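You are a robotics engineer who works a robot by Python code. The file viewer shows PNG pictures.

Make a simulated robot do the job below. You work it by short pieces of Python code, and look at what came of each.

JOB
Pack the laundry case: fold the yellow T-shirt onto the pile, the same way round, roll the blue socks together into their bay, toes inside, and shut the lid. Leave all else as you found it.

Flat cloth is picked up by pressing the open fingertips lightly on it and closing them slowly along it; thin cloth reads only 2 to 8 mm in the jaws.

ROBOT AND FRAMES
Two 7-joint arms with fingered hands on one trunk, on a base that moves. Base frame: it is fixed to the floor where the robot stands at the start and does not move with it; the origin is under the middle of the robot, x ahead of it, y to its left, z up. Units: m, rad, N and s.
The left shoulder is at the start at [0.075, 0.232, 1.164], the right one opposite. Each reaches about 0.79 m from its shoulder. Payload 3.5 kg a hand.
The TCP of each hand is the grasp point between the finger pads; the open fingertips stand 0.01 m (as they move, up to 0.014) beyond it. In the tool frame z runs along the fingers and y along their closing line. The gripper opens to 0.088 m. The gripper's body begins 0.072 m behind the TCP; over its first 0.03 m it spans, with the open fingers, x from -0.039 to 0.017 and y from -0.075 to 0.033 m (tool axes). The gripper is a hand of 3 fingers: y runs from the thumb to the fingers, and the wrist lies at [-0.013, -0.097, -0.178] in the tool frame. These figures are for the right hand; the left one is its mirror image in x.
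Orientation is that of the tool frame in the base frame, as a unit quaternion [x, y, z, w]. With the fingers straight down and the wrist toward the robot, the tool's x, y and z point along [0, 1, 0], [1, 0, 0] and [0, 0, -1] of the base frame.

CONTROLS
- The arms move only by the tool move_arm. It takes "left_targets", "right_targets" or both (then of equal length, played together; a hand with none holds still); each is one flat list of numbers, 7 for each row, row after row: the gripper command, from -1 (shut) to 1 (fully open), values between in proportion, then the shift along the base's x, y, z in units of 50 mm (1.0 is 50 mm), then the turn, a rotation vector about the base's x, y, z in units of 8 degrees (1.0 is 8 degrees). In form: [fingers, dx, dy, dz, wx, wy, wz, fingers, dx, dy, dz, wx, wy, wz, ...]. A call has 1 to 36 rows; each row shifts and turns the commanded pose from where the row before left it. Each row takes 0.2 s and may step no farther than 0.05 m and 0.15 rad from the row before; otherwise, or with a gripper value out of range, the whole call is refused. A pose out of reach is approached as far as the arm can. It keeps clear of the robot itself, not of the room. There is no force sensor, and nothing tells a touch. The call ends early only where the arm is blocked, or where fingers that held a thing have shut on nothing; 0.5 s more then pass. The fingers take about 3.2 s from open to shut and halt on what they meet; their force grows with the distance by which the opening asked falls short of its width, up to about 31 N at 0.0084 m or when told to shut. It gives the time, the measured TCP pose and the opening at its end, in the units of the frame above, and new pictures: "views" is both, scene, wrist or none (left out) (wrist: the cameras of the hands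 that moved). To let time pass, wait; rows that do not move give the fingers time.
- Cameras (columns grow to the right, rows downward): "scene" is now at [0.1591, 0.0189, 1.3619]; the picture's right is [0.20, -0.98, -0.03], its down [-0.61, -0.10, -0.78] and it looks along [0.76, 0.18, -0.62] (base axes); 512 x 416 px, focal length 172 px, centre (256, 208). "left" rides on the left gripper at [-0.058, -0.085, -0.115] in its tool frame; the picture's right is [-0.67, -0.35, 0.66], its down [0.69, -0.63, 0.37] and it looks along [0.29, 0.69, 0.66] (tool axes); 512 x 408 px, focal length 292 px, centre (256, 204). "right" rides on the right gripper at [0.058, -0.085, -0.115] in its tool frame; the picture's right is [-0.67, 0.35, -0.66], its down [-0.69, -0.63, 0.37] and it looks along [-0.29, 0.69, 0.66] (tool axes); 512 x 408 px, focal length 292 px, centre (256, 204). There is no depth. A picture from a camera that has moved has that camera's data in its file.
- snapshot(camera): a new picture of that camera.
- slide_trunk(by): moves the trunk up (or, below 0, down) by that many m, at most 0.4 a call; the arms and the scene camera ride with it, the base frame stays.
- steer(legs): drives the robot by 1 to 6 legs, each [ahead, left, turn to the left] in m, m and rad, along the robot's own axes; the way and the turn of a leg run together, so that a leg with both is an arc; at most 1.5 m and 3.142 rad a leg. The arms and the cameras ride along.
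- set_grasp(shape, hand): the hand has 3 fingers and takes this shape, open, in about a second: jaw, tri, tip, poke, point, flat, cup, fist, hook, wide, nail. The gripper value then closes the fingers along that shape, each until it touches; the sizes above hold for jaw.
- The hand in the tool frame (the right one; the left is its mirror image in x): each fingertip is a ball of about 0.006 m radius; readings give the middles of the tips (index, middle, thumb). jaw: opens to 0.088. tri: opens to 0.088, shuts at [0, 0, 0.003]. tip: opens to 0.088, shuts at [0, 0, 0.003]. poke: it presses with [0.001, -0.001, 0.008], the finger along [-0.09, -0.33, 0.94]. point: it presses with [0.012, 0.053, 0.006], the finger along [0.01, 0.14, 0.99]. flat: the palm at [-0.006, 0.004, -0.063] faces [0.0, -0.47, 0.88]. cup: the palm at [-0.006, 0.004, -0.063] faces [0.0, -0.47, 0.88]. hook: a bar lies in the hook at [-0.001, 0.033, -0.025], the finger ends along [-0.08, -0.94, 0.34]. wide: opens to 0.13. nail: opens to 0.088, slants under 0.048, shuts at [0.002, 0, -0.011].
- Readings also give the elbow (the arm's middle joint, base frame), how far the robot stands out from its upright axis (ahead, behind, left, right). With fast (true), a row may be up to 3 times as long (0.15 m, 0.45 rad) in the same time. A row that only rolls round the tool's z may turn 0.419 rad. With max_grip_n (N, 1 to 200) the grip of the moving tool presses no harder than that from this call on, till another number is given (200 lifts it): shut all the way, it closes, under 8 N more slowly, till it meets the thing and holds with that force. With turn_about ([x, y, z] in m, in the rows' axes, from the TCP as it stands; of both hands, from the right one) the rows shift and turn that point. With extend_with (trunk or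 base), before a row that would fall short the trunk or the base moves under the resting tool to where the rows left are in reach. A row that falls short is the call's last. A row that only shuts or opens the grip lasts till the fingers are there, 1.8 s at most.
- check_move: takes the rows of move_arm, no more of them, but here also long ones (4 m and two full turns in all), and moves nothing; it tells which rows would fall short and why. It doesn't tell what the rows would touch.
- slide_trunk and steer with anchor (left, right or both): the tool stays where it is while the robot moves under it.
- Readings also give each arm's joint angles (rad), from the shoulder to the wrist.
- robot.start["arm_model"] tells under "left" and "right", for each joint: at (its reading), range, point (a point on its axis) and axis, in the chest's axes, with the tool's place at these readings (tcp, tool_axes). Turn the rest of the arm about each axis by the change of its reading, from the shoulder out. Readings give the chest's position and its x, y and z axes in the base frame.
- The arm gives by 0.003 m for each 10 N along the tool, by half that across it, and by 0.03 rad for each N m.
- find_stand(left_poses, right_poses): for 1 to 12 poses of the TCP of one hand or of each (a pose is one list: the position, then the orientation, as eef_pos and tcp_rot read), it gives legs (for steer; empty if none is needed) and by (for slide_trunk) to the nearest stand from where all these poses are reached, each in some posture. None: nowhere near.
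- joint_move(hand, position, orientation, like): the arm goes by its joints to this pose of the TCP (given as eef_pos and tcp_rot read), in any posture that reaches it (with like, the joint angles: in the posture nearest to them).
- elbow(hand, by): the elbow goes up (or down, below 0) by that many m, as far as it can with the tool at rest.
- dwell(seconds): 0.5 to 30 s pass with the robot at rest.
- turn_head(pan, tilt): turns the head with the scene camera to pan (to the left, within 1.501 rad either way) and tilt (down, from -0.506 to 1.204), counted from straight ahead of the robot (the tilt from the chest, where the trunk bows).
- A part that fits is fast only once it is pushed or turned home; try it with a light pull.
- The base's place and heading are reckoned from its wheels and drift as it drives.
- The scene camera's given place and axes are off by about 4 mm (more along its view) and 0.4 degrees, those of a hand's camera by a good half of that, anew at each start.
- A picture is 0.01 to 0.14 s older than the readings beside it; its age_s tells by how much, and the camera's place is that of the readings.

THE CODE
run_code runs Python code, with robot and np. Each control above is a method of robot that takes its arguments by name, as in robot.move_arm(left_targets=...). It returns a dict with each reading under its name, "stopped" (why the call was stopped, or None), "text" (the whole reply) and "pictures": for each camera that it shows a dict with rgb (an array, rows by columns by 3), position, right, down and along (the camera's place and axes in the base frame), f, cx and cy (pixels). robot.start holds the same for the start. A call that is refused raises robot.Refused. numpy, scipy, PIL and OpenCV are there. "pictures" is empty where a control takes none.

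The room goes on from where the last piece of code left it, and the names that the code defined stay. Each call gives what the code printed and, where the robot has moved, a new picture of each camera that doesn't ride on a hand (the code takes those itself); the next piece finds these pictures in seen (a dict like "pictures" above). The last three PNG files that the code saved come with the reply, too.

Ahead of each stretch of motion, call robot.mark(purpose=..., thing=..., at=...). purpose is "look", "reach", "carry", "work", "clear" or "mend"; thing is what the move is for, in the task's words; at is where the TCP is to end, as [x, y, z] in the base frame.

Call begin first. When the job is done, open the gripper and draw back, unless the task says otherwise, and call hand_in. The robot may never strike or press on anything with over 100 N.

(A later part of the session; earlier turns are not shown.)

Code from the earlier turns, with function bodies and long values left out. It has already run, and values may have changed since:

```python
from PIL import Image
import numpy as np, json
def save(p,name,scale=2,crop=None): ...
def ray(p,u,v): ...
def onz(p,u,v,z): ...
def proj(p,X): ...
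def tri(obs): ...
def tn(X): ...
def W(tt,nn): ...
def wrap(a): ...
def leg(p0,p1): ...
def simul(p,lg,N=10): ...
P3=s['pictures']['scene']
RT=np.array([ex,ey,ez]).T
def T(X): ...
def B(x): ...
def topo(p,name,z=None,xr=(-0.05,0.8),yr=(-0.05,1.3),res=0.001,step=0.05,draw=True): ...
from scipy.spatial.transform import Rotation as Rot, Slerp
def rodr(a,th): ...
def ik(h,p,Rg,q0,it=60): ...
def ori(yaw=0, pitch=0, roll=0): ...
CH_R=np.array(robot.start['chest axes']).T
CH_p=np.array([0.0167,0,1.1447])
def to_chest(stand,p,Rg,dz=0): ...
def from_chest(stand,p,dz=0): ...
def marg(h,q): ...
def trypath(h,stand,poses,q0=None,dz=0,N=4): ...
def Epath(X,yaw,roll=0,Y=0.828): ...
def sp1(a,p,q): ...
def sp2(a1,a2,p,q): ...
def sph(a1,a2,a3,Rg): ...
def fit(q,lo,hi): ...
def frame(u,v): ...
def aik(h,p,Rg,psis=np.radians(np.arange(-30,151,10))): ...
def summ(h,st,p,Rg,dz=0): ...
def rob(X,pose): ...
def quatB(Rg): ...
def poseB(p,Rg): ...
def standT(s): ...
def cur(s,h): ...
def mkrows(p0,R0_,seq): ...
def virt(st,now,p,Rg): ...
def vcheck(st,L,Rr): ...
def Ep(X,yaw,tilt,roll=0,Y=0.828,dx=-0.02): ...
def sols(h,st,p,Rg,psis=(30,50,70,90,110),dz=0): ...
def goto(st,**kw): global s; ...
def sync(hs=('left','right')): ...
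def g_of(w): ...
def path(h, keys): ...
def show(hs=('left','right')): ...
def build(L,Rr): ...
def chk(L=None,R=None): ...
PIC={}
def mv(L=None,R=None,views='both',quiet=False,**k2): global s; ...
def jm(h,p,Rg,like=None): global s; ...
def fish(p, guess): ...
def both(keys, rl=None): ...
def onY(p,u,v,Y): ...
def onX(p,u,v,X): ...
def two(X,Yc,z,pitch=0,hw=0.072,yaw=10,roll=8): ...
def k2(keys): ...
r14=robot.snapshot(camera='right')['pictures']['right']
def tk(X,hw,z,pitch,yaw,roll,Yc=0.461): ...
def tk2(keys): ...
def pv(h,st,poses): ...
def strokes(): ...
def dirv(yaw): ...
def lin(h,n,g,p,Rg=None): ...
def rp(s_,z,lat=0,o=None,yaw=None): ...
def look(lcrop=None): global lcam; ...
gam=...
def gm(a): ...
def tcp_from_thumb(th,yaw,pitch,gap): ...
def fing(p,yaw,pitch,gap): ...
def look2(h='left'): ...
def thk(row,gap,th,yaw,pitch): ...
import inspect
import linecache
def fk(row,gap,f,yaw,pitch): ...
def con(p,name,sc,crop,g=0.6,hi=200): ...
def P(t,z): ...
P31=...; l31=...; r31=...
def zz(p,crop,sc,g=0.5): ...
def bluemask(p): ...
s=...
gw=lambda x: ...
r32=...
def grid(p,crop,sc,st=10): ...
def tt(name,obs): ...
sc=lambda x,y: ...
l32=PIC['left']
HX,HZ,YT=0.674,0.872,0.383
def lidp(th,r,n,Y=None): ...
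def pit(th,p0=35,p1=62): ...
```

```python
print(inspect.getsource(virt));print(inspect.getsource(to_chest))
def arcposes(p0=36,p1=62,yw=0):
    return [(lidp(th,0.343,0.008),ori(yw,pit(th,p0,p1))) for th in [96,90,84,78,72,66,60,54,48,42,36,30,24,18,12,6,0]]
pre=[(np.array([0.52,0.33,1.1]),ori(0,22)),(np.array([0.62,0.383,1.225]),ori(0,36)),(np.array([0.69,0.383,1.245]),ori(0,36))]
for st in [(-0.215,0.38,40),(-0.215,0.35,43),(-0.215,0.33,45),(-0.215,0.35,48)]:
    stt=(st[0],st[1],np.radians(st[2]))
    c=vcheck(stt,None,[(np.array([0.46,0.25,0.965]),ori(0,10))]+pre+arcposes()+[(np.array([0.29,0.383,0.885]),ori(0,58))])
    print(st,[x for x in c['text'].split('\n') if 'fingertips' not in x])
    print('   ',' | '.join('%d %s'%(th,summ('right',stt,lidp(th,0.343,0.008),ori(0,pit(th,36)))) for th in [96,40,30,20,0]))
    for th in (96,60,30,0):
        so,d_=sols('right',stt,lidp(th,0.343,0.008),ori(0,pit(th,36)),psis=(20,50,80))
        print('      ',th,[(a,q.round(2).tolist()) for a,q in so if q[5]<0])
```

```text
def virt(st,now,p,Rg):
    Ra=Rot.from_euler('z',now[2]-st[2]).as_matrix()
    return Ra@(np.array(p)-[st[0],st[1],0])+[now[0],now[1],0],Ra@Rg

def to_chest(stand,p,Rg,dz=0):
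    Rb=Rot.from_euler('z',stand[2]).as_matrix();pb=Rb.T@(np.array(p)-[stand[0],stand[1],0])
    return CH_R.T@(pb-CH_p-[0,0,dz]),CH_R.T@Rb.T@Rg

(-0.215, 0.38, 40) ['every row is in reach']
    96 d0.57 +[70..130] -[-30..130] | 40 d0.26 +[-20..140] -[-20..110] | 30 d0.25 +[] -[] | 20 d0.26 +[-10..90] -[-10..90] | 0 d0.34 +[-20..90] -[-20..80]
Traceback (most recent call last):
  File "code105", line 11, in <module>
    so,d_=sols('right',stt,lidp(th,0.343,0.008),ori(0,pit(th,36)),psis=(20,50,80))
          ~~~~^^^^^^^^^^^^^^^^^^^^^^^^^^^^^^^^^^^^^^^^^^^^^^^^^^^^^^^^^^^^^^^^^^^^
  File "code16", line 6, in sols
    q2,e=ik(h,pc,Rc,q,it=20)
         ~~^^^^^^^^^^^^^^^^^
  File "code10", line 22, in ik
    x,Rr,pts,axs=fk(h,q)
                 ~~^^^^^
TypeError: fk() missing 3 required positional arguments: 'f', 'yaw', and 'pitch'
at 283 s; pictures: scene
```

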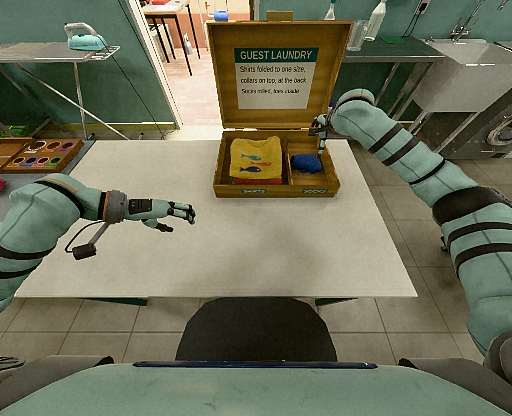

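```python
import ast
src=''.join(linecache.cache['code10'][2])
for nd in ast.parse(src).body:
    if isinstance(nd,ast.FunctionDef) and nd.name=='fk': exec(ast.get_source_segment(src,nd));print(ast.get_source_segment(src,nd))
for st in [(-0.215,0.35,43),(-0.215,0.33,45),(-0.215,0.33,50)]:
    stt=(st[0],st[1],np.radians(st[2]))
    c=vcheck(stt,None,[(np.array([0.46,0.25,0.965]),ori(0,10))]+pre+arcposes()+[(np.array([0.29,0.383,0.885]),ori(0,58))])
    print(st,[x for x in c['text'].split('\n') if 'fingertips' not in x])
    print('   ',' | '.join('%d %s'%(th,summ('right',stt,lidp(th,0.343,0.008),ori(0,pit(th,36)))) for th in [96,40,30,20,0]))
    Rb=Rot.from_euler('z',stt[2]).as_matrix()
    for th in (96,60,30,0):
        so,d_=sols('right',stt,lidp(th,0.343,0.008),ori(0,pit(th,36)),psis=(20,50,80))
        print('      ',th,[(a,q.round(2).tolist(),(Rb@(CH_R@fk('right',q)[2][3]+CH_p)+[stt[0],stt[1],0]).round(2).tolist()) for a,q in so if q[5]<0 and abs(q[2])<2])
```

```text
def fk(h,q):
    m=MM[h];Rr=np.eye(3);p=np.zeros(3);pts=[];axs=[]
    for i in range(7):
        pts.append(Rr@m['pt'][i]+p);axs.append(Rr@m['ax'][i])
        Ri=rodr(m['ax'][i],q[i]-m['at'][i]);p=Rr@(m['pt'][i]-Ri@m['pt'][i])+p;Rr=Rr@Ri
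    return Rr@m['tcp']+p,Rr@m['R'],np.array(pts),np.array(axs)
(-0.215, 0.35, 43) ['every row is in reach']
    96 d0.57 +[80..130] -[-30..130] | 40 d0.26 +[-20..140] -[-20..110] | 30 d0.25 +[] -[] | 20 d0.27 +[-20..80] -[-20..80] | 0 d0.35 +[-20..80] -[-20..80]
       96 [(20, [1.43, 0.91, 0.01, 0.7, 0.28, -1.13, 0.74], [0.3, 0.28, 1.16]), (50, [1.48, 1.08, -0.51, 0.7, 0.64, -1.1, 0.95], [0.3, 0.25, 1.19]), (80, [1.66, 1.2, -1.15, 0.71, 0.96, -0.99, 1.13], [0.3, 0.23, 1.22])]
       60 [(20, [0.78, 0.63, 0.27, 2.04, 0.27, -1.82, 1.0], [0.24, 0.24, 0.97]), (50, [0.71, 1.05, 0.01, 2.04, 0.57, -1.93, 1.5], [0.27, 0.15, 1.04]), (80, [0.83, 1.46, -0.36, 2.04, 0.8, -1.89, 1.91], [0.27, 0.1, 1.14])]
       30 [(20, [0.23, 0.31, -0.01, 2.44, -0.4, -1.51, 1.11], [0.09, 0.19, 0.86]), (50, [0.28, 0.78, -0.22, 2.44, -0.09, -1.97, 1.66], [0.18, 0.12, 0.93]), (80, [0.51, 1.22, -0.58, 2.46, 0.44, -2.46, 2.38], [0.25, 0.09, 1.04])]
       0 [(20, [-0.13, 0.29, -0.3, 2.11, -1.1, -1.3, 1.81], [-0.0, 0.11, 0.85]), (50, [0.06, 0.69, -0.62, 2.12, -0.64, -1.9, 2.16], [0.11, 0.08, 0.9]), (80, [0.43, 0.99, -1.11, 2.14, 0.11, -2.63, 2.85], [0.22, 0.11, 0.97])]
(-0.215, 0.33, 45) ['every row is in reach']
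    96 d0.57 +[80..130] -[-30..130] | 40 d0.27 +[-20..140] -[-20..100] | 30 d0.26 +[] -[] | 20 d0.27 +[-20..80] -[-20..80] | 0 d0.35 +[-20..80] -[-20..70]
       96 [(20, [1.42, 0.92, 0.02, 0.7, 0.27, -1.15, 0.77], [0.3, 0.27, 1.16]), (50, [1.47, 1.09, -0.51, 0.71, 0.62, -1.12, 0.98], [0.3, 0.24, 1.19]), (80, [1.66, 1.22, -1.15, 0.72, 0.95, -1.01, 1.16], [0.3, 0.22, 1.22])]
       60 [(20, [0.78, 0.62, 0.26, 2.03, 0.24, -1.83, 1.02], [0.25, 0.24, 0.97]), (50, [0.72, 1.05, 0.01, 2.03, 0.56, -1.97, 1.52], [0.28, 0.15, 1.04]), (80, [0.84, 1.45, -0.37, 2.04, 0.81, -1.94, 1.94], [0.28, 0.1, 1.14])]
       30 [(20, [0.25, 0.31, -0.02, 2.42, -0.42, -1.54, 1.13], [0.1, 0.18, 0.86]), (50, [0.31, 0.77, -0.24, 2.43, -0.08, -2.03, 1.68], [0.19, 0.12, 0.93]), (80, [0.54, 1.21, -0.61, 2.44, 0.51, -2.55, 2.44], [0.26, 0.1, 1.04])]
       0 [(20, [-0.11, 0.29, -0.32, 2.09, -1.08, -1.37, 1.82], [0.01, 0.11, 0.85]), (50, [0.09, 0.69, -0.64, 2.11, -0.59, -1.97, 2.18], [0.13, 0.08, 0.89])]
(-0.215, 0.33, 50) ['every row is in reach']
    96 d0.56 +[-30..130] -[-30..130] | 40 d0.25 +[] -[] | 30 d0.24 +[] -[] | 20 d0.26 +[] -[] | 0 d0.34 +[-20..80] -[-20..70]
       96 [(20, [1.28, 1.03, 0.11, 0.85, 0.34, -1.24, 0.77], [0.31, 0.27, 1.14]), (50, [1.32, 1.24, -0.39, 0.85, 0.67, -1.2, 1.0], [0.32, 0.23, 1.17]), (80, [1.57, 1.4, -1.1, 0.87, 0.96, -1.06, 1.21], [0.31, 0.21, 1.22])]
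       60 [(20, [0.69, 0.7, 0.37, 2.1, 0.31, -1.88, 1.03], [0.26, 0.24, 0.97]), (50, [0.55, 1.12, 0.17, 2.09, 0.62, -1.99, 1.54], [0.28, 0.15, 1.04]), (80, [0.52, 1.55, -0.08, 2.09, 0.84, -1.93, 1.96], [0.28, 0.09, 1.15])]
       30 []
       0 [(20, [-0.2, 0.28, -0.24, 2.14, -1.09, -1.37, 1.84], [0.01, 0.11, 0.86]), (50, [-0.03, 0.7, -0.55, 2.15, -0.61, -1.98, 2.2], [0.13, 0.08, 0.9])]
at 283 s; pictures: scene
```

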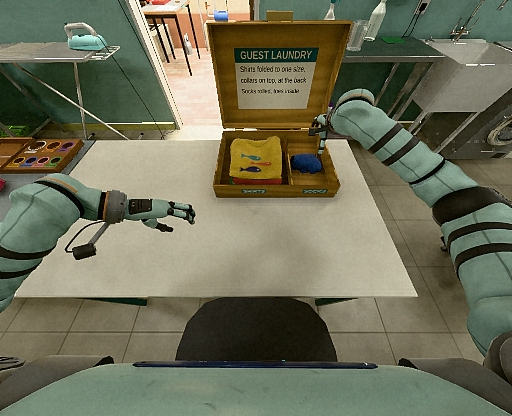

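```python
ap=arcposes()
print(robot.find_stand(right_poses=[poseB(p,Rg) for p,Rg in ap[::2]]))
for st,dz in [((-0.205,0.4575,34),0.12),((-0.205,0.4575,38),0.12),((-0.205,0.4575,38),0.15)]:
    stt=(st[0]-0.015*np.cos(np.radians(st[2])),st[1]-0.015*np.sin(np.radians(st[2])),np.radians(st[2]))
    print(st,dz,' | '.join('%d %s'%(th,summ('right',stt,lidp(th,0.343,0.008),ori(0,pit(th,36)),dz)) for th in [96,60,40,30,20,0]))
    Rb=Rot.from_euler('z',stt[2]).as_matrix()
    for th in (96,30,0):
        so,d_=sols('right',stt,lidp(th,0.343,0.008),ori(0,pit(th,36)),psis=(20,50),dz=dz)
        print('      ',th,[(a,q.round(2).tolist(),(Rb@(CH_R@fk('right',q)[2][3]+CH_p)+[stt[0],stt[1],dz]).round(2).tolist()) for a,q in so if q[5]<0 and abs(q[2])<2])
print(CH_p,standT(s))
```

```text
{'stopped': None, 'text': 'legs: [[0.0, 0.15, 0.0], [0.0, 0.0, 1.047]]\nby: 0.0', 'legs': [[0.0, 0.15, 0.0], [0.0, 0.0, 1.047]], 'by': 0.0, 'pictures': {}}
(-0.205, 0.4575, 34) 0.12 96 d0.57 +[-30..140] -[-30..140] | 60 d0.35 +[-30..130] -[-30..130] | 40 d0.30 +[-20..130] -[-20..110] | 30 d0.31 +[-10..130] -[-10..130] | 20 d0.35 +[-10..110] -[-10..90] | 0 d0.44 +[-20..110] -[-10..110]
       96 [(20, [1.19, 0.79, 0.12, 0.78, 0.26, -0.9, 0.64], [0.27, 0.3, 1.21]), (50, [1.22, 0.98, -0.39, 0.78, 0.52, -0.86, 0.92], [0.27, 0.27, 1.23])]
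       30 [(20, [-0.08, 0.28, -0.0, 2.23, -0.73, -0.93, 1.32], [-0.03, 0.19, 0.97]), (50, [-0.03, 0.71, -0.26, 2.24, -0.56, -1.39, 1.78], [0.06, 0.11, 1.03])]
       0 [(20, [-0.2, 0.2, -0.19, 1.71, -1.62, -0.98, 2.31], [-0.07, 0.19, 0.97]), (50, [-0.06, 0.58, -0.58, 1.72, -1.06, -1.49, 2.43], [0.02, 0.14, 1.0])]
(-0.205, 0.4575, 38) 0.12 96 d0.55 +[-30..140] -[-30..140] | 60 d0.34 +[-30..140] -[-30..130] | 40 d0.29 +[0..130] -[-20..110] | 30 d0.30 +[-10..120] -[-10..100] | 20 d0.34 +[-10..110] -[-10..90] | 0 d0.44 +[-20..110] -[-10..110]
       96 [(20, [1.07, 0.86, 0.2, 0.9, 0.3, -0.97, 0.64], [0.28, 0.3, 1.19]), (50, [1.08, 1.08, -0.29, 0.9, 0.54, -0.93, 0.94], [0.28, 0.26, 1.22])]
       30 [(20, [-0.16, 0.26, 0.07, 2.27, -0.74, -0.91, 1.33], [-0.03, 0.19, 0.98]), (50, [-0.14, 0.7, -0.17, 2.28, -0.58, -1.38, 1.79], [0.05, 0.11, 1.03])]
       0 [(20, [-0.27, 0.18, -0.12, 1.74, -1.64, -0.98, 2.34], [-0.07, 0.19, 0.98]), (50, [-0.15, 0.57, -0.51, 1.74, -1.08, -1.5, 2.45], [0.02, 0.14, 1.0])]
(-0.205, 0.4575, 38) 0.15 96 d0.56 +[-30..140] -[-30..140] | 60 d0.35 +[-20..150] -[-30..130] | 40 d0.31 +[0..130] -[-20..110] | 30 d0.33 +[-10..120] -[-10..120] | 20 d0.36 +[-10..110] -[-10..90] | 0 d0.47 +[-20..110] -[-10..110]
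       96 [(20, [1.02, 0.83, 0.21, 0.91, 0.26, -0.92, 0.65], [0.27, 0.3, 1.2]), (50, [1.02, 1.05, -0.27, 0.91, 0.48, -0.88, 0.97], [0.28, 0.26, 1.24])]
       30 [(20, [-0.18, 0.24, 0.05, 2.19, -0.89, -0.85, 1.45], [-0.04, 0.19, 1.01]), (50, [-0.15, 0.67, -0.21, 2.19, -0.68, -1.34, 1.87], [0.05, 0.12, 1.06])]
       0 [(20, [-0.23, 0.17, -0.13, 1.6, -1.7, -1.04, 2.47], [-0.07, 0.2, 1.0]), (50, [-0.11, 0.54, -0.53, 1.61, -1.12, -1.52, 2.55], [0.02, 0.15, 1.03])]
[0.0167 0.     1.1447] [-0.1987  0.4576 -0.0074]
at 283 s; pictures: scene
```

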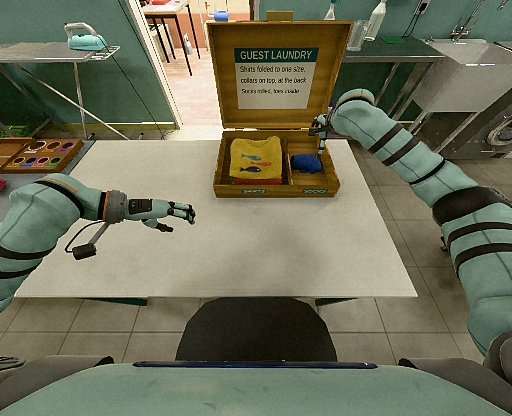

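```python
robot.mark(purpose='reach',thing='the tab of the lid',at=B([0.46,0.25,1.085]).tolist())
s=robot.slide_trunk(by=0.12);sync();print({k:s[k] for k in ['stopped','chest position','chest axes','stands out','robot x, y, heading','trunk travel left (down, up)']});show()
for c in ('scene','left','right'): PIC[c]=robot.snapshot(camera=c)['pictures'][c]
P33,l33,r33=PIC['scene'],PIC['left'],PIC['right']
gam(l33,'a.png',2);gam(r33,'b.png',2)
```

```text
{'stopped': None, 'chest position': [1.2957, 0.5523, 1.267], 'chest axes': [[-0.8031, -0.5947, -0.0377], [0.5951, -0.8036, -0.0007], [-0.0299, -0.023, 0.9993]], 'stands out': [0.73, 0.26, 0.6, 0.43], 'robot x, y, heading': [1.2818, 0.5432, -2.504], 'trunk travel left (down, up)': [-0.342, 0.113]}
left p [0.1418 0.6415 1.0792] err [0. 0. 0.] rot [0. 0. 0.] gap 0.0451 q [0.304, 1.33, -0.314, 2.304, 2.028, -0.965, -0.26] 
   tips [[-0.0052, 0.0292, 0.0043], [0.0102, 0.0289, 0.0041], [0.0003, -0.0294, 0.0029]] tipz [1.0773 1.0775 1.0621] elbow [-0.096  0.982  1.199]
right p [0.4607 0.2495 1.0833] err [0. 0. 0.] rot [0. 0. 0.] gap 0.1123 q [1.011, 0.613, -0.536, 1.339, 0.96, -1.464, 1.018] 
   tips [[0.005, 0.0617, -0.0053], [-0.009, 0.0613, -0.0042], [0.0006, -0.0624, -0.0056]] tipz [1.0929 1.0918 1.0723] elbow [0.092 0.103 1.162]
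at 285 s; pictures: scene, a.png, b.png
```

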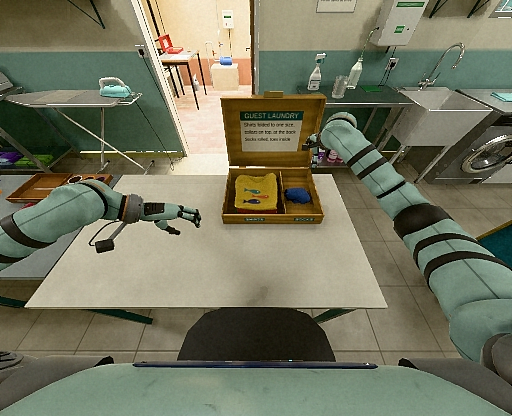

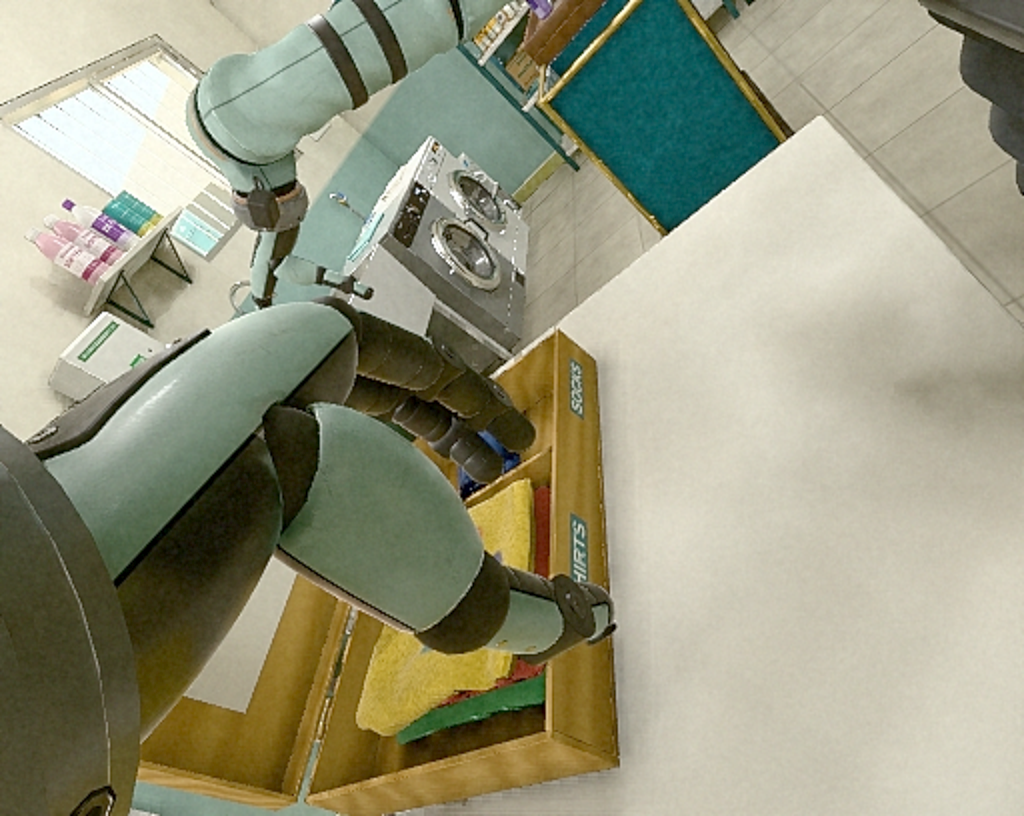

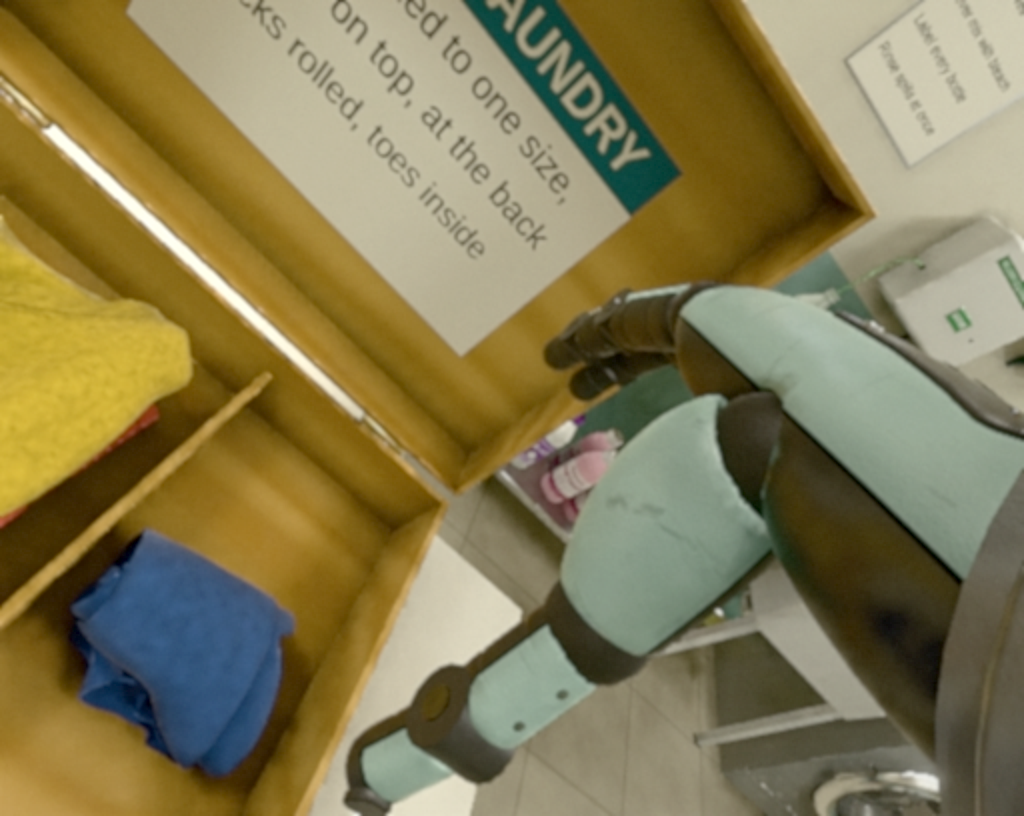

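```python
tt('BR rim',[(r32,562/2,436/2),(r33,446/2,503/2)])
tt('lid BR rim',[(r32,570/2,424/2),(r33,457/2,494/2)])
tt('knuckle L end',[(r32,233.5,165),(r33,364/2,419/2)])
tt('card BR',[(r32,577/2,265/2),(r33,461/2,356/2)])
tt('card TR',[(r32,875/2,16/2),(r33,681/2,175/2)])
tt('lid TR',[(r33,875/2,216/2),(l31,77/2,283/2)])
print('lid TR onY',onY(r33,875/2,216/2,0.156))
now=standT(s);Rb=Rot.from_euler('z',now[2]).as_matrix()
CH_p=Rb.T@(T(s['chest position'])-[now[0],now[1],0]);CH_R=Rb.T@RT.T@np.array(s['chest axes']).T;print(CH_p,CH_R)
for st in [(-0.199,0.4575,34),(-0.199,0.4575,38),(-0.199,0.4575,42)]:
    stt=(st[0],st[1],np.radians(st[2]))
    c=vcheck(stt,None,[(np.array([0.46,0.25,1.083]),ori(0,10))]+pre+arcposes()+[(np.array([0.29,0.383,0.885]),ori(0,58))])
    print(st,[x for x in c['text'].split('\n') if 'fingertips' not in x])
    print('   ',' | '.join('%d %s'%(th,summ('right',stt,lidp(th,0.343,0.008),ori(0,pit(th,36)))) for th in [96,40,30,20,0]))
```

```text
BR rim [0.6572 0.1641 0.8781] [array([-0.3, -0.5]), array([0.3, 0.5])]
lid BR rim [0.6699 0.1613 0.881 ] [array([0.2, 0.3]), array([-0.1, -0.2])]
knuckle L end [0.6681 0.2532 0.8743] [array([0.6, 0.7]), array([-0.5, -0.6])]
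card BR [0.7262 0.2327 0.9354] [array([-0.2, -0.2]), array([0.2, 0.2])]
card TR [0.7458 0.2353 1.1319] [array([0.3, 0.4]), array([-0.2, -0.3])]
lid TR [0.6942 0.1652 1.1994] [array([-1.3,  1.5]), array([-0.9, -0.3])]
lid TR onY [0.7175 0.156  1.2024]
[-0.0166  0.001   1.267 ] [[ 0.9993  0.0002  0.0377]
 [-0.0002  1.      0.0007]
 [-0.0377 -0.0007  0.9993]]
(-0.199, 0.4575, 34) ['every row is in reach']
    96 d0.58 +[80..150] -[-30..150] | 40 d0.32 +[0..140] -[-20..140] | 30 d0.33 +[-10..140] -[-10..140] | 20 d0.36 +[-10..120] -[-10..120] | 0 d0.46 +[-20..120] -[-10..120]
(-0.199, 0.4575, 38) ['every row is in reach']
    96 d0.57 +[-30..140] -[-30..140] | 40 d0.31 +[0..140] -[-20..140] | 30 d0.32 +[-10..130] -[-10..130] | 20 d0.35 +[-10..110] -[-10..90] | 0 d0.45 +[-20..110] -[-10..110]
(-0.199, 0.4575, 42) ['every row is in reach']
    96 d0.56 +[-30..140] -[-30..140] | 40 d0.30 +[0..130] -[-20..110] | 30 d0.31 +[-10..130] -[-10..130] | 20 d0.35 +[-10..110] -[-10..90] | 0 d0.45 +[-10..110] -[-10..110]
at 285 s; pictures: scene
```

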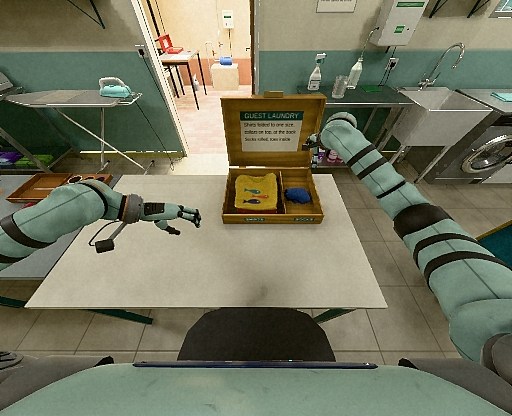

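```python
robot.mark(purpose='reach',thing='the tab of the lid',at=B([0.46,0.25,1.083]).tolist())
s=robot.steer(legs=[[0,0,float(np.radians(38.4))]],anchor='right');sync();print(s['stopped'],standT(s),np.degrees(standT(s)[2]),s['time']);show()
PIC.update(s['pictures']);P34=PIC['scene'];r34=robot.snapshot(camera='right')['pictures']['right'];gam(r34,'b.png',2);gam(P34,'a.png',2)
```

```text
stopped in leg 1: the robot was blocked (the scanner: something stands in the base's way); the commanded pose is now the measured one [-0.1982  0.4575  0.2826] 16.192481084053536 290.4
left p [0.0748 0.7303 1.0805] err [0. 0. 0.] rot [0. 0. 0.] gap 0.0451 q [0.305, 1.332, -0.311, 2.304, 2.03, -0.965, -0.258] 
   tips [[-0.0052, 0.0292, 0.0043], [0.0102, 0.0289, 0.0041], [0.0003, -0.0294, 0.0029]] tipz [1.0785 1.0787 1.0635] elbow [-0.25   0.991  1.2  ]
right p [0.4623 0.255  1.0851] err [0. 0. 0.] rot [0. 0. 0.] gap 0.1123 q [0.67, 0.969, -0.312, 1.677, 1.065, -1.581, 1.192] 
   tips [[0.005, 0.0617, -0.0053], [-0.009, 0.0613, -0.0042], [0.0006, -0.0624, -0.0056]] tipz [1.0948 1.0937 1.074 ] elbow [0.123 0.07  1.153]
at 290 s; pictures: scene, b.png, a.png
```

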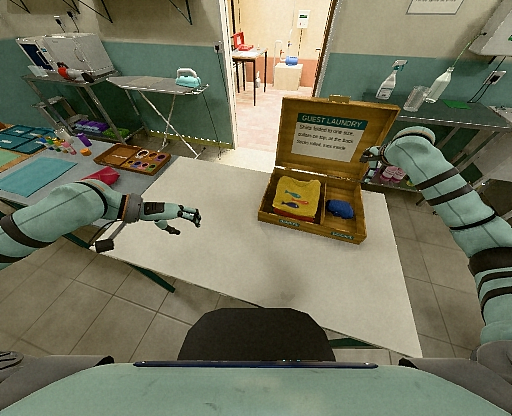

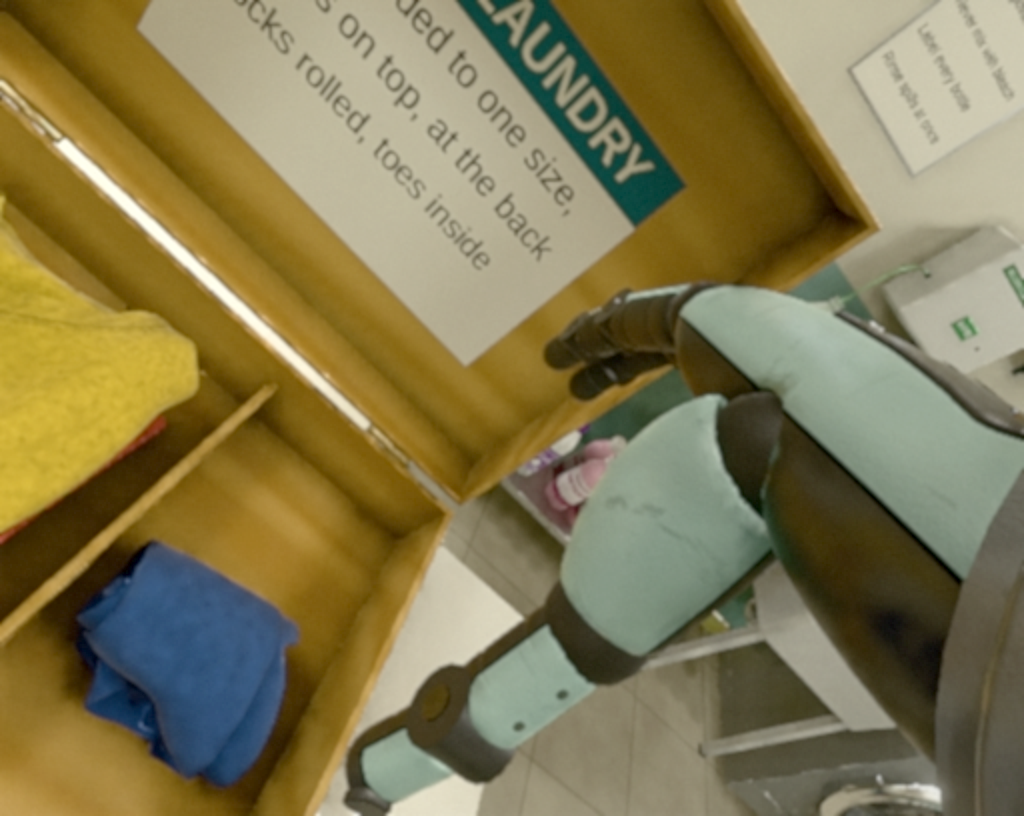

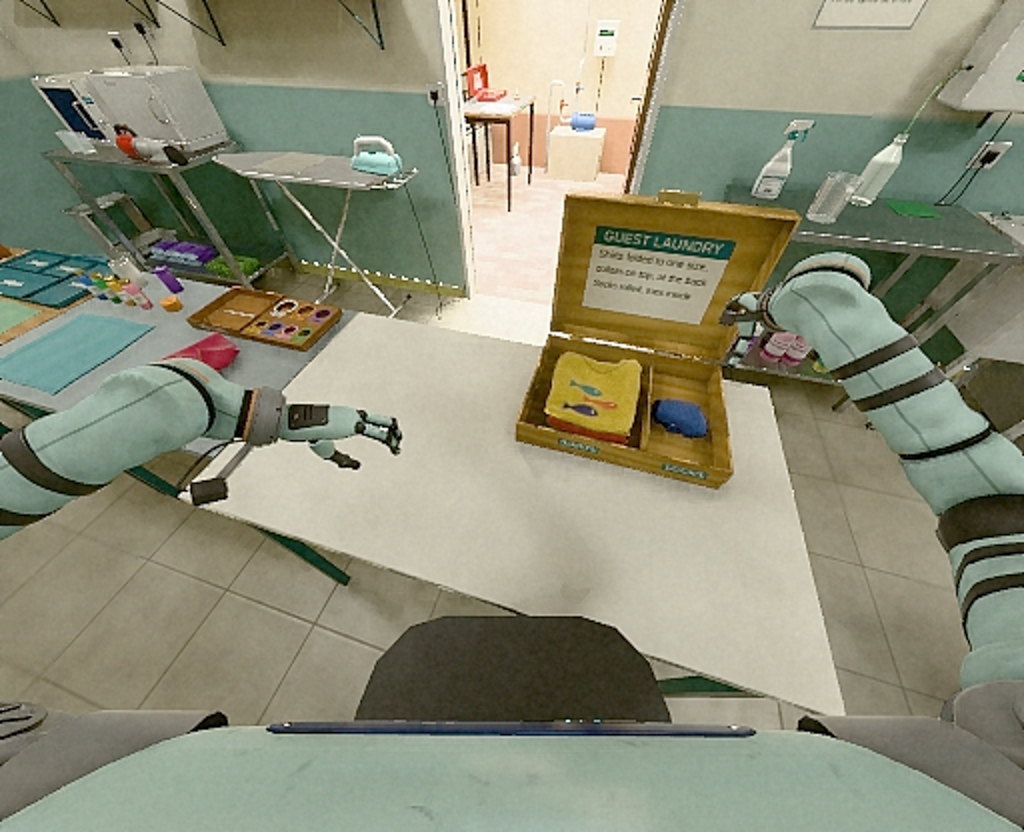

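```python
print(s['text'][:1500])
l34=robot.snapshot(camera='left')['pictures']['left'];gam(l34,'a.png',2)
Image.fromarray(np.hstack([zz(l33,(412,0,512,150),5),zz(l34,(412,0,512,150),5)])).save('b.png')
Image.fromarray(zz(r31,(0,0,200,120),6)).save('c.png')
```

```text
time: 290.4
left_eef_pos: [1.2272, 0.1609, 1.0805]
left_tcp_rot: [-0.578, 0.804, 0.112, -0.085]
left_finger_gap: 0.0451
left_shape: jaw
left_fingertips: [[-0.0052, 0.0292, 0.0043], [0.0102, 0.0289, 0.0041], [0.0003, -0.0294, 0.0029]]
left_joint angles: [0.305, 1.332, -0.311, 2.304, 2.03, -0.965, -0.258]
left_elbow: [1.643, 0.148, 1.2]
right_eef_pos: [0.6318, 0.3077, 1.0851]
right_tcp_rot: [0.894, -0.44, -0.039, 0.076]
right_finger_gap: 0.1123
right_shape: wide
right_fingertips: [[0.005, 0.0617, -0.0053], [-0.009, 0.0613, -0.0042], [0.0006, -0.0624, -0.0056]]
right_joint angles: [0.67, 0.969, -0.312, 1.677, 1.065, -1.581, 1.192]
right_elbow: [0.792, 0.66, 1.153]
trunk travel left (down, up): [-0.342, 0.113]
robot x, y, heading: [1.2813, 0.543, -2.214]
stands out: [0.65, 0.26, 0.6, 0.54]
chest position: [1.2923, 0.5568, 1.2669]
chest axes: [[-0.5998, -0.7993, -0.0372], [0.7999, -0.6002, 0.0], [-0.0223, -0.0298, 0.9993]]
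head pan, tilt: [0.0, 0.852]
stopped in leg 1: the robot was blocked (the scanner: something stands in the base's way); the commanded pose is now the measured one
at 290 s; pictures: a.png, b.png, c.png
```

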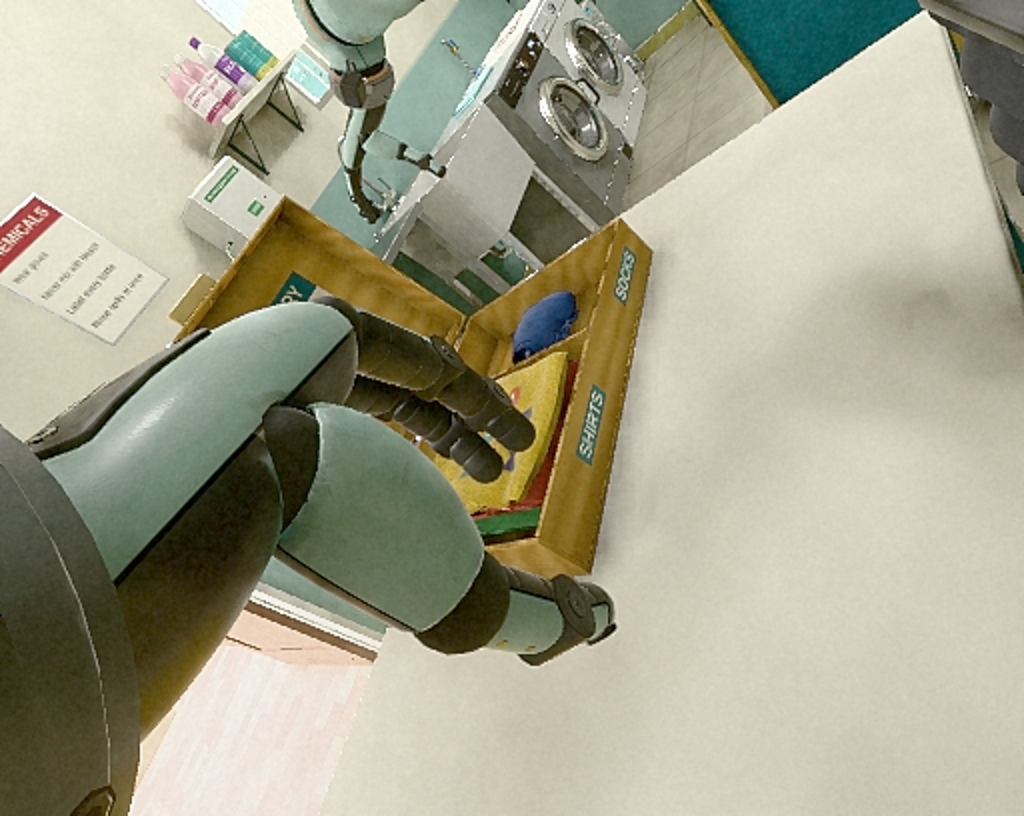

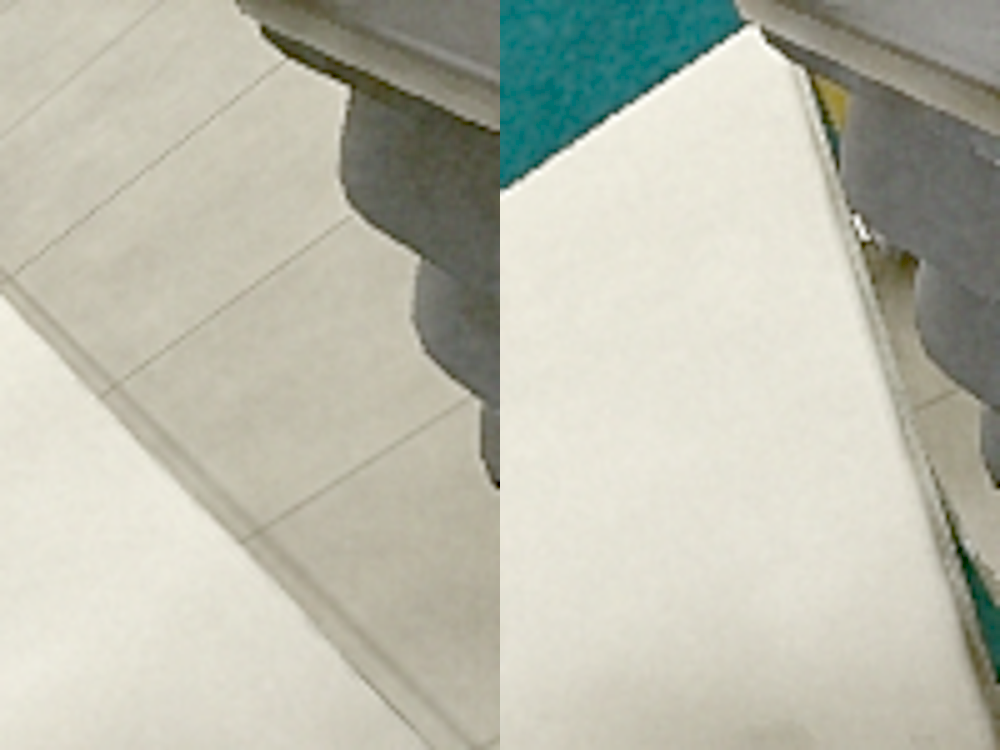

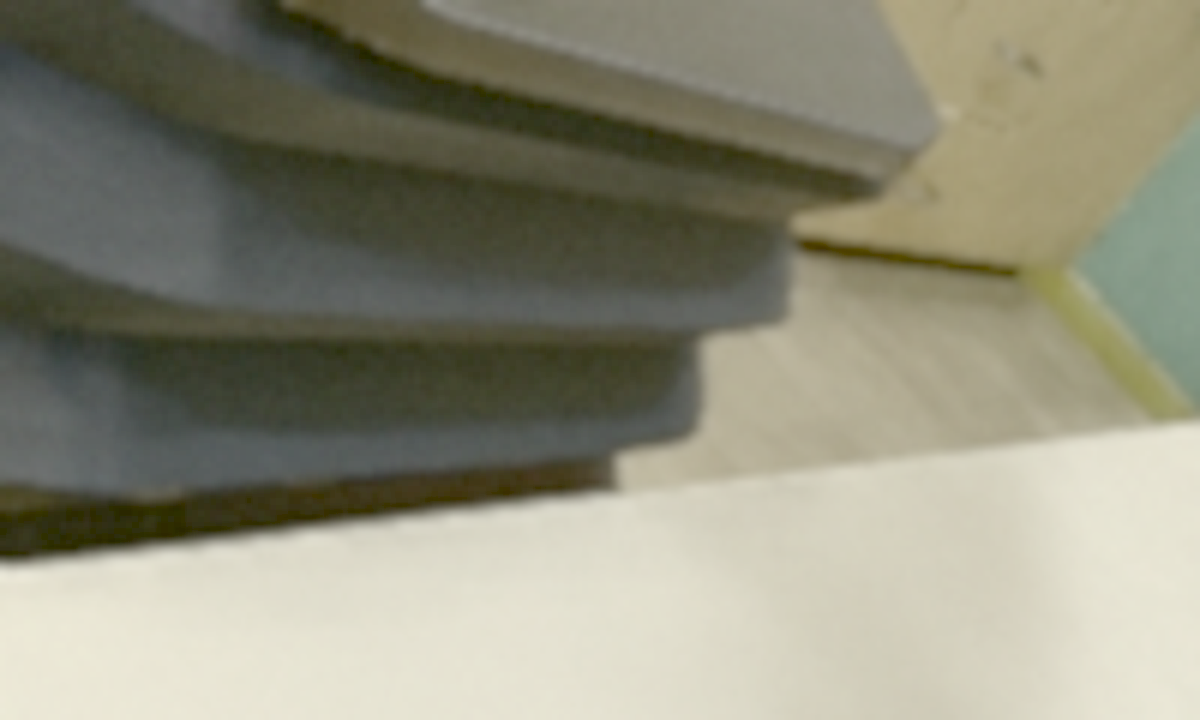

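```python
print(T(l34['position']))
for u,v in [(460,2),(480.4,32),(495.4,60),(508,90)]:
    print((u,v),[onY(l34,u,v,y).round(3).tolist() for y in (0.38,0.45,0.55)])
print('table edge seen',[T(onz(l34,u,v,0.8)).round(4) if onz(l34,u,v,0.8)[0]>0.6 else onz(l34,u,v,0.8).round(4) for u,v in [(412+(862-500)/5,240/5),(412+(960-500)/5,560/5)]])
for st in [(-0.225,0.4575,45),(-0.23,0.4575,50),(-0.235,0.4575,55),(-0.235,0.44,60)]:
    stt=(st[0],st[1],np.radians(st[2]))
    c=vcheck(stt,None,[(np.array([0.46,0.25,1.083]),ori(0,10))]+pre+arcposes()+[(np.array([0.29,0.383,0.885]),ori(0,58))])
    print(st,[x for x in c['text'].split('\n') if 'fingertips' not in x])
    print('   ',' | '.join('%d %s'%(th,summ('right',stt,lidp(th,0.343,0.008),ori(0,pit(th,36)))) for th in [96,40,30,20,0]))
```

```text
[-0.0384  0.7912  1.1675]
(460, 2) [[-0.012, 0.38, 0.977], [-0.017, 0.45, 1.01], [-0.023, 0.55, 1.056]]
(480.4, 32) [[-0.016, 0.38, 0.931], [-0.02, 0.45, 0.972], [-0.025, 0.55, 1.029]]
(495.4, 60) [[-0.017, 0.38, 0.887], [-0.02, 0.45, 0.934], [-0.026, 0.55, 1.003]]
(508, 90) [[-0.015, 0.38, 0.835], [-0.019, 0.45, 0.891], [-0.024, 0.55, 0.972]]
table edge seen [array([-0.002 ,  0.2054,  0.8   ]), array([-0.0006,  0.3781,  0.8   ])]
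(-0.225, 0.4575, 45) ['every row is in reach']
    96 d0.57 +[-30..140] -[-30..140] | 40 d0.31 +[10..130] -[-20..110] | 30 d0.32 +[-10..140] -[-10..140] | 20 d0.35 +[-10..120] -[-10..100] | 0 d0.45 +[-10..120] -[0..120]
(-0.23, 0.4575, 50) ['every row is in reach']
    96 d0.57 +[-30..140] -[-30..140] | 40 d0.30 +[10..130] -[-20..110] | 30 d0.32 +[0..140] -[-10..140] | 20 d0.35 +[0..130] -[0..130] | 0 d0.45 +[-10..120] -[0..120]
(-0.235, 0.4575, 55) ['every row is in reach']
    96 d0.56 +[-30..140] -[-30..140] | 40 d0.30 +[10..130] -[-30..120] | 30 d0.31 +[0..140] -[0..140] | 20 d0.35 +[0..130] -[0..130] | 0 d0.45 +[0..130] -[10..130]
(-0.235, 0.44, 60) ['every row is in reach']
    96 d0.55 +[-30..130] -[-30..130] | 40 d0.29 +[10..150] -[-30..150] | 30 d0.31 +[0..140] -[0..140] | 20 d0.34 +[10..130] -[10..130] | 0 d0.44 +[0..130] -[10..130]
at 290 s; pictures: scene
```

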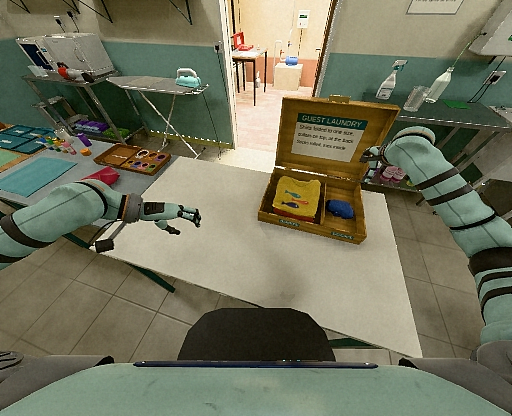

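```python
now=standT(s);a=now[2]
legs=[[-0.033*np.cos(a),0.033*np.sin(a),0.0],[0.0,0.0,float(np.radians(47)-a)]]
robot.mark(purpose='reach',thing='the tab of the lid',at=B([0.46,0.255,1.085]).tolist())
s=robot.steer(legs=[[float(x) for x in l] for l in legs],anchor='right');sync();print(s['stopped'],standT(s),np.degrees(standT(s)[2]),s['time']);show()
PIC.update(s['pictures']);P35=PIC['scene'];r35=robot.snapshot(camera='right')['pictures']['right'];l35=robot.snapshot(camera='left')['pictures']['left'];gam(r35,'b.png',2);gam(P35,'a.png',2);gam(l35,'c.png',2)
```

```text
None [-0.2343  0.4585  0.8256] 47.30408935965725 296.4
left p [-0.1388  0.8318  1.0805] err [0. 0. 0.] rot [0. 0. 0.] gap 0.0451 q [0.309, 1.328, -0.314, 2.3, 2.03, -0.967, -0.258] 
   tips [[-0.0052, 0.0292, 0.0043], [0.0102, 0.0289, 0.0041], [0.0003, -0.0294, 0.0029]] tipz [1.0785 1.0787 1.0635] elbow [-0.551  0.888  1.199]
right p [0.4632 0.2589 1.0848] err [0. 0. 0.] rot [0. 0. 0.] gap 0.1123 q [-0.476, 1.201, 0.66, 1.894, 1.175, -1.429, 1.222] 
   tips [[0.005, 0.0617, -0.0053], [-0.009, 0.0613, -0.0042], [0.0006, -0.0624, -0.0056]] tipz [1.0945 1.0934 1.0737] elbow [0.119 0.065 1.187]
at 296 s; pictures: scene, b.png, a.png, c.png
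```

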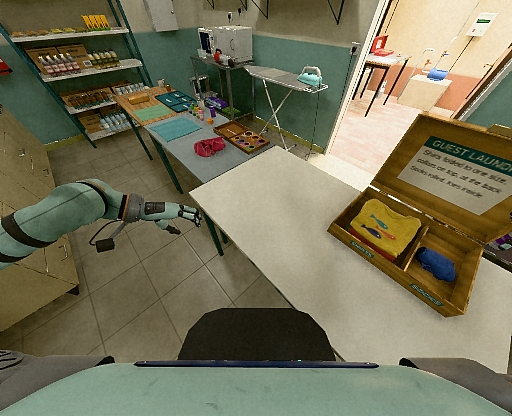

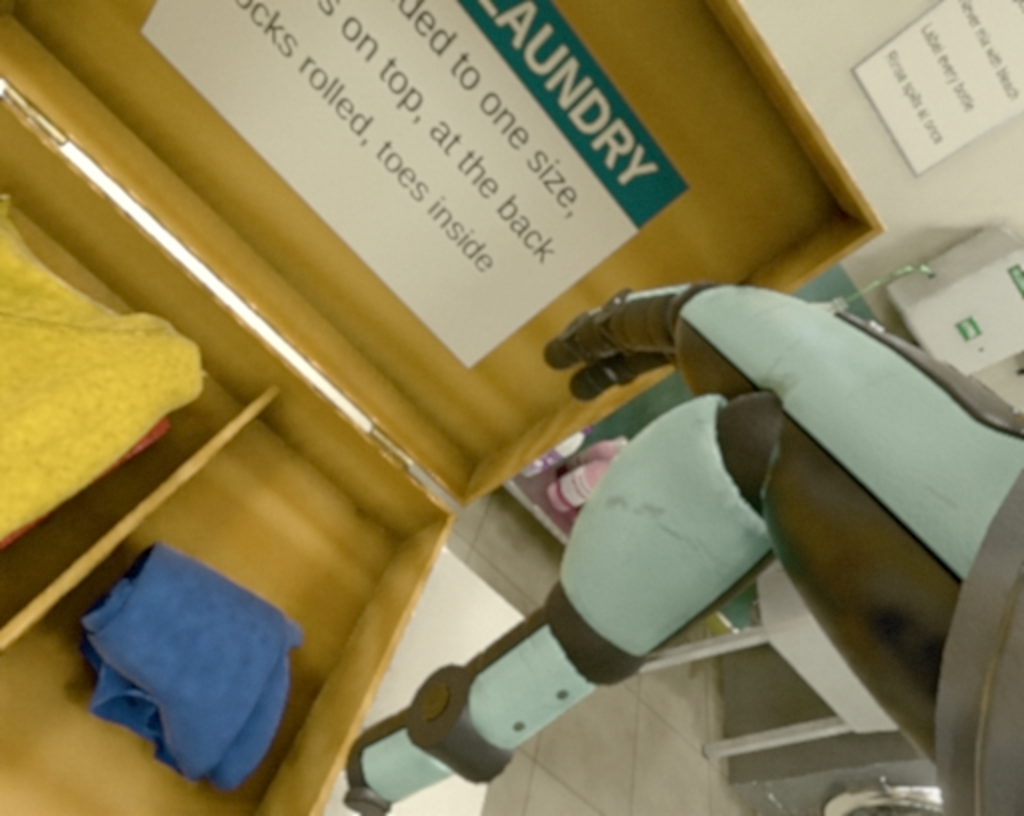

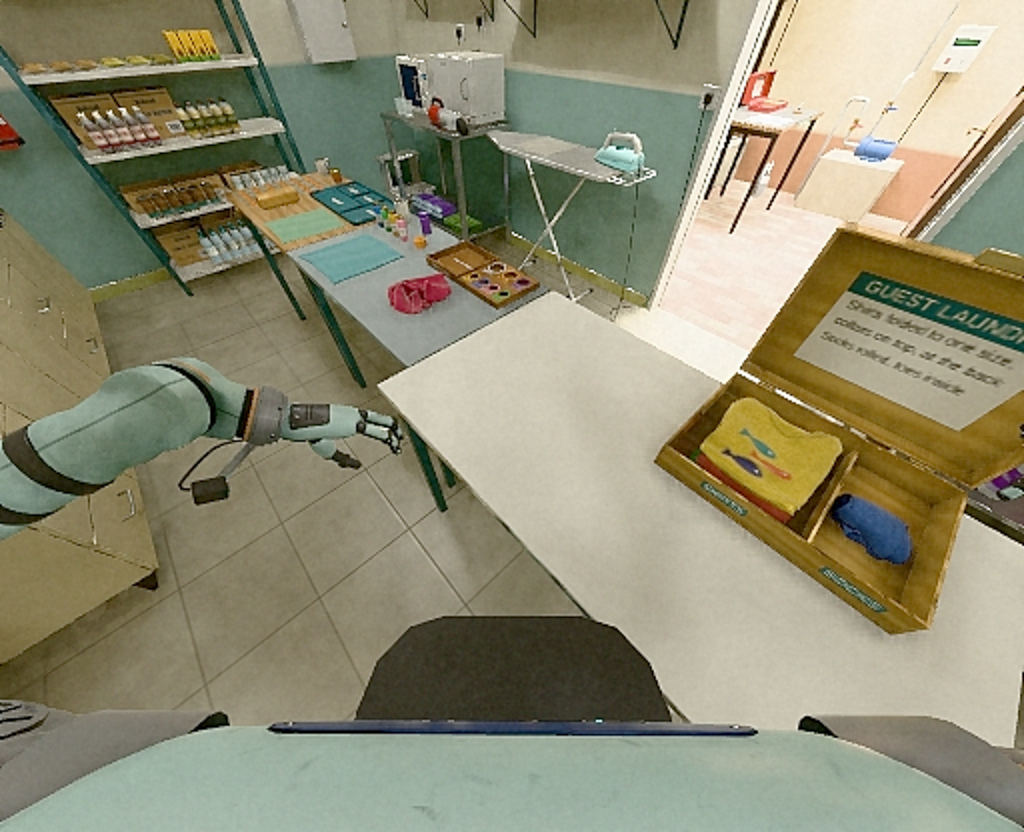

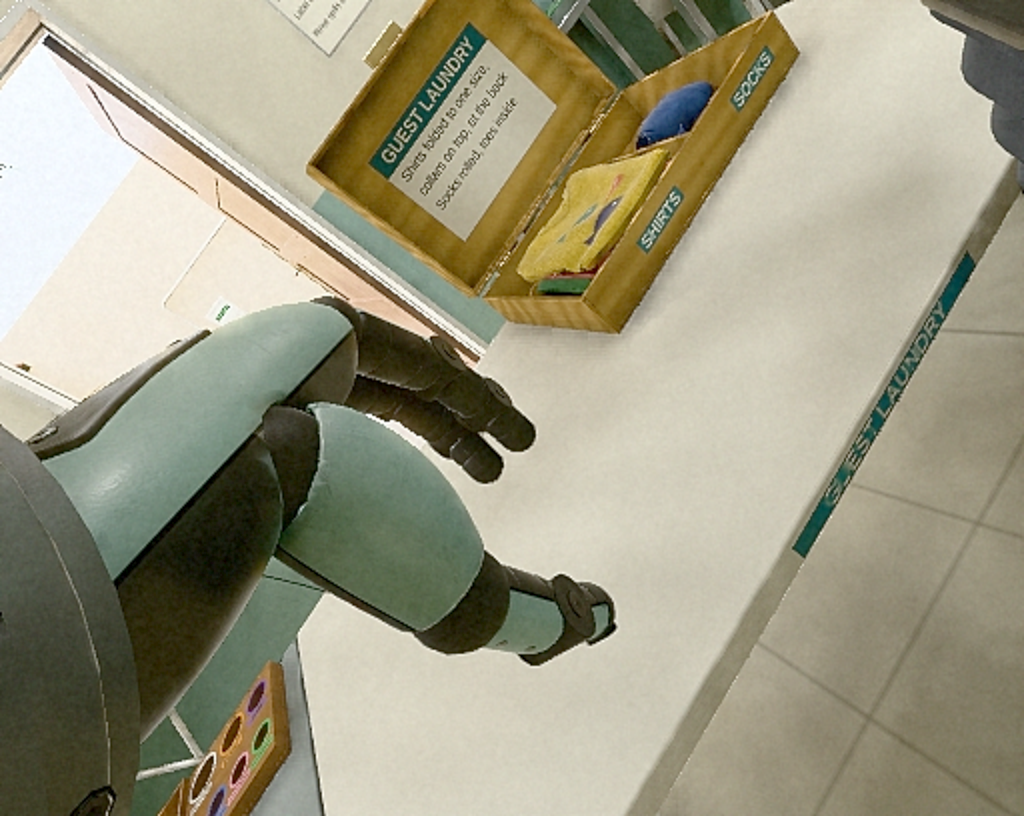

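```python
for X,(u,v) in [((0.7262,0.2327,0.9354),(470,368)),((0.7458,0.2353,1.1319),(689,187)),((0.6572,0.1641,0.8781),(455,515))]:
    print(proj(r35,B(X))-np.array([u,v])/2)
Rr=[(4,gw(0.085),[0.535,0.325,1.16],ori(0,21)),(8,gw(0.06),[0.615,0.375,1.228],ori(0,33)),(10,gw(0.05),[0.655,0.383,1.24],ori(0,36))]
R2=Rr+[(13,None,[0.712,0.383,1.234],None)]+[(14+2*i,None,p,Rg) for i,(p,Rg) in enumerate(arcposes()[:11])]
if chk(None,R2):
    robot.mark(purpose='reach',thing='the tab of the lid',at=B([0.715,0.383,1.21]).tolist())
    s=robot.turn_head(pan=-0.8,tilt=0.7)
    mv(None,Rr);P36,r36=PIC['scene'],PIC['right'];gam(r36,'b.png',2);gam(P36,'a.png',4,(150,60,400,320))
```

```text
[1.6232 2.9365]
[1.7654 4.4681]
[1.3564 2.9039]
right_targets 34 max step 0.032 0.052
every row is in reach
t 300.9 chest 1.2669
right p [0.6547 0.384  1.2398] err [-0.0003  0.001  -0.0002] rot [0.001 0.002 0.002] gap 0.0506 q [0.621, 1.332, -0.113, 1.248, 0.707, -1.126, 1.141] 
   tips [[0.0046, 0.0306, 0.0027], [-0.009, 0.031, 0.003], [-0.0007, -0.0309, 0.0028]] tipz [1.2496 1.2495 1.2134] elbow [0.247 0.214 1.235]
at 301 s; pictures: scene, b.png, a.png
```

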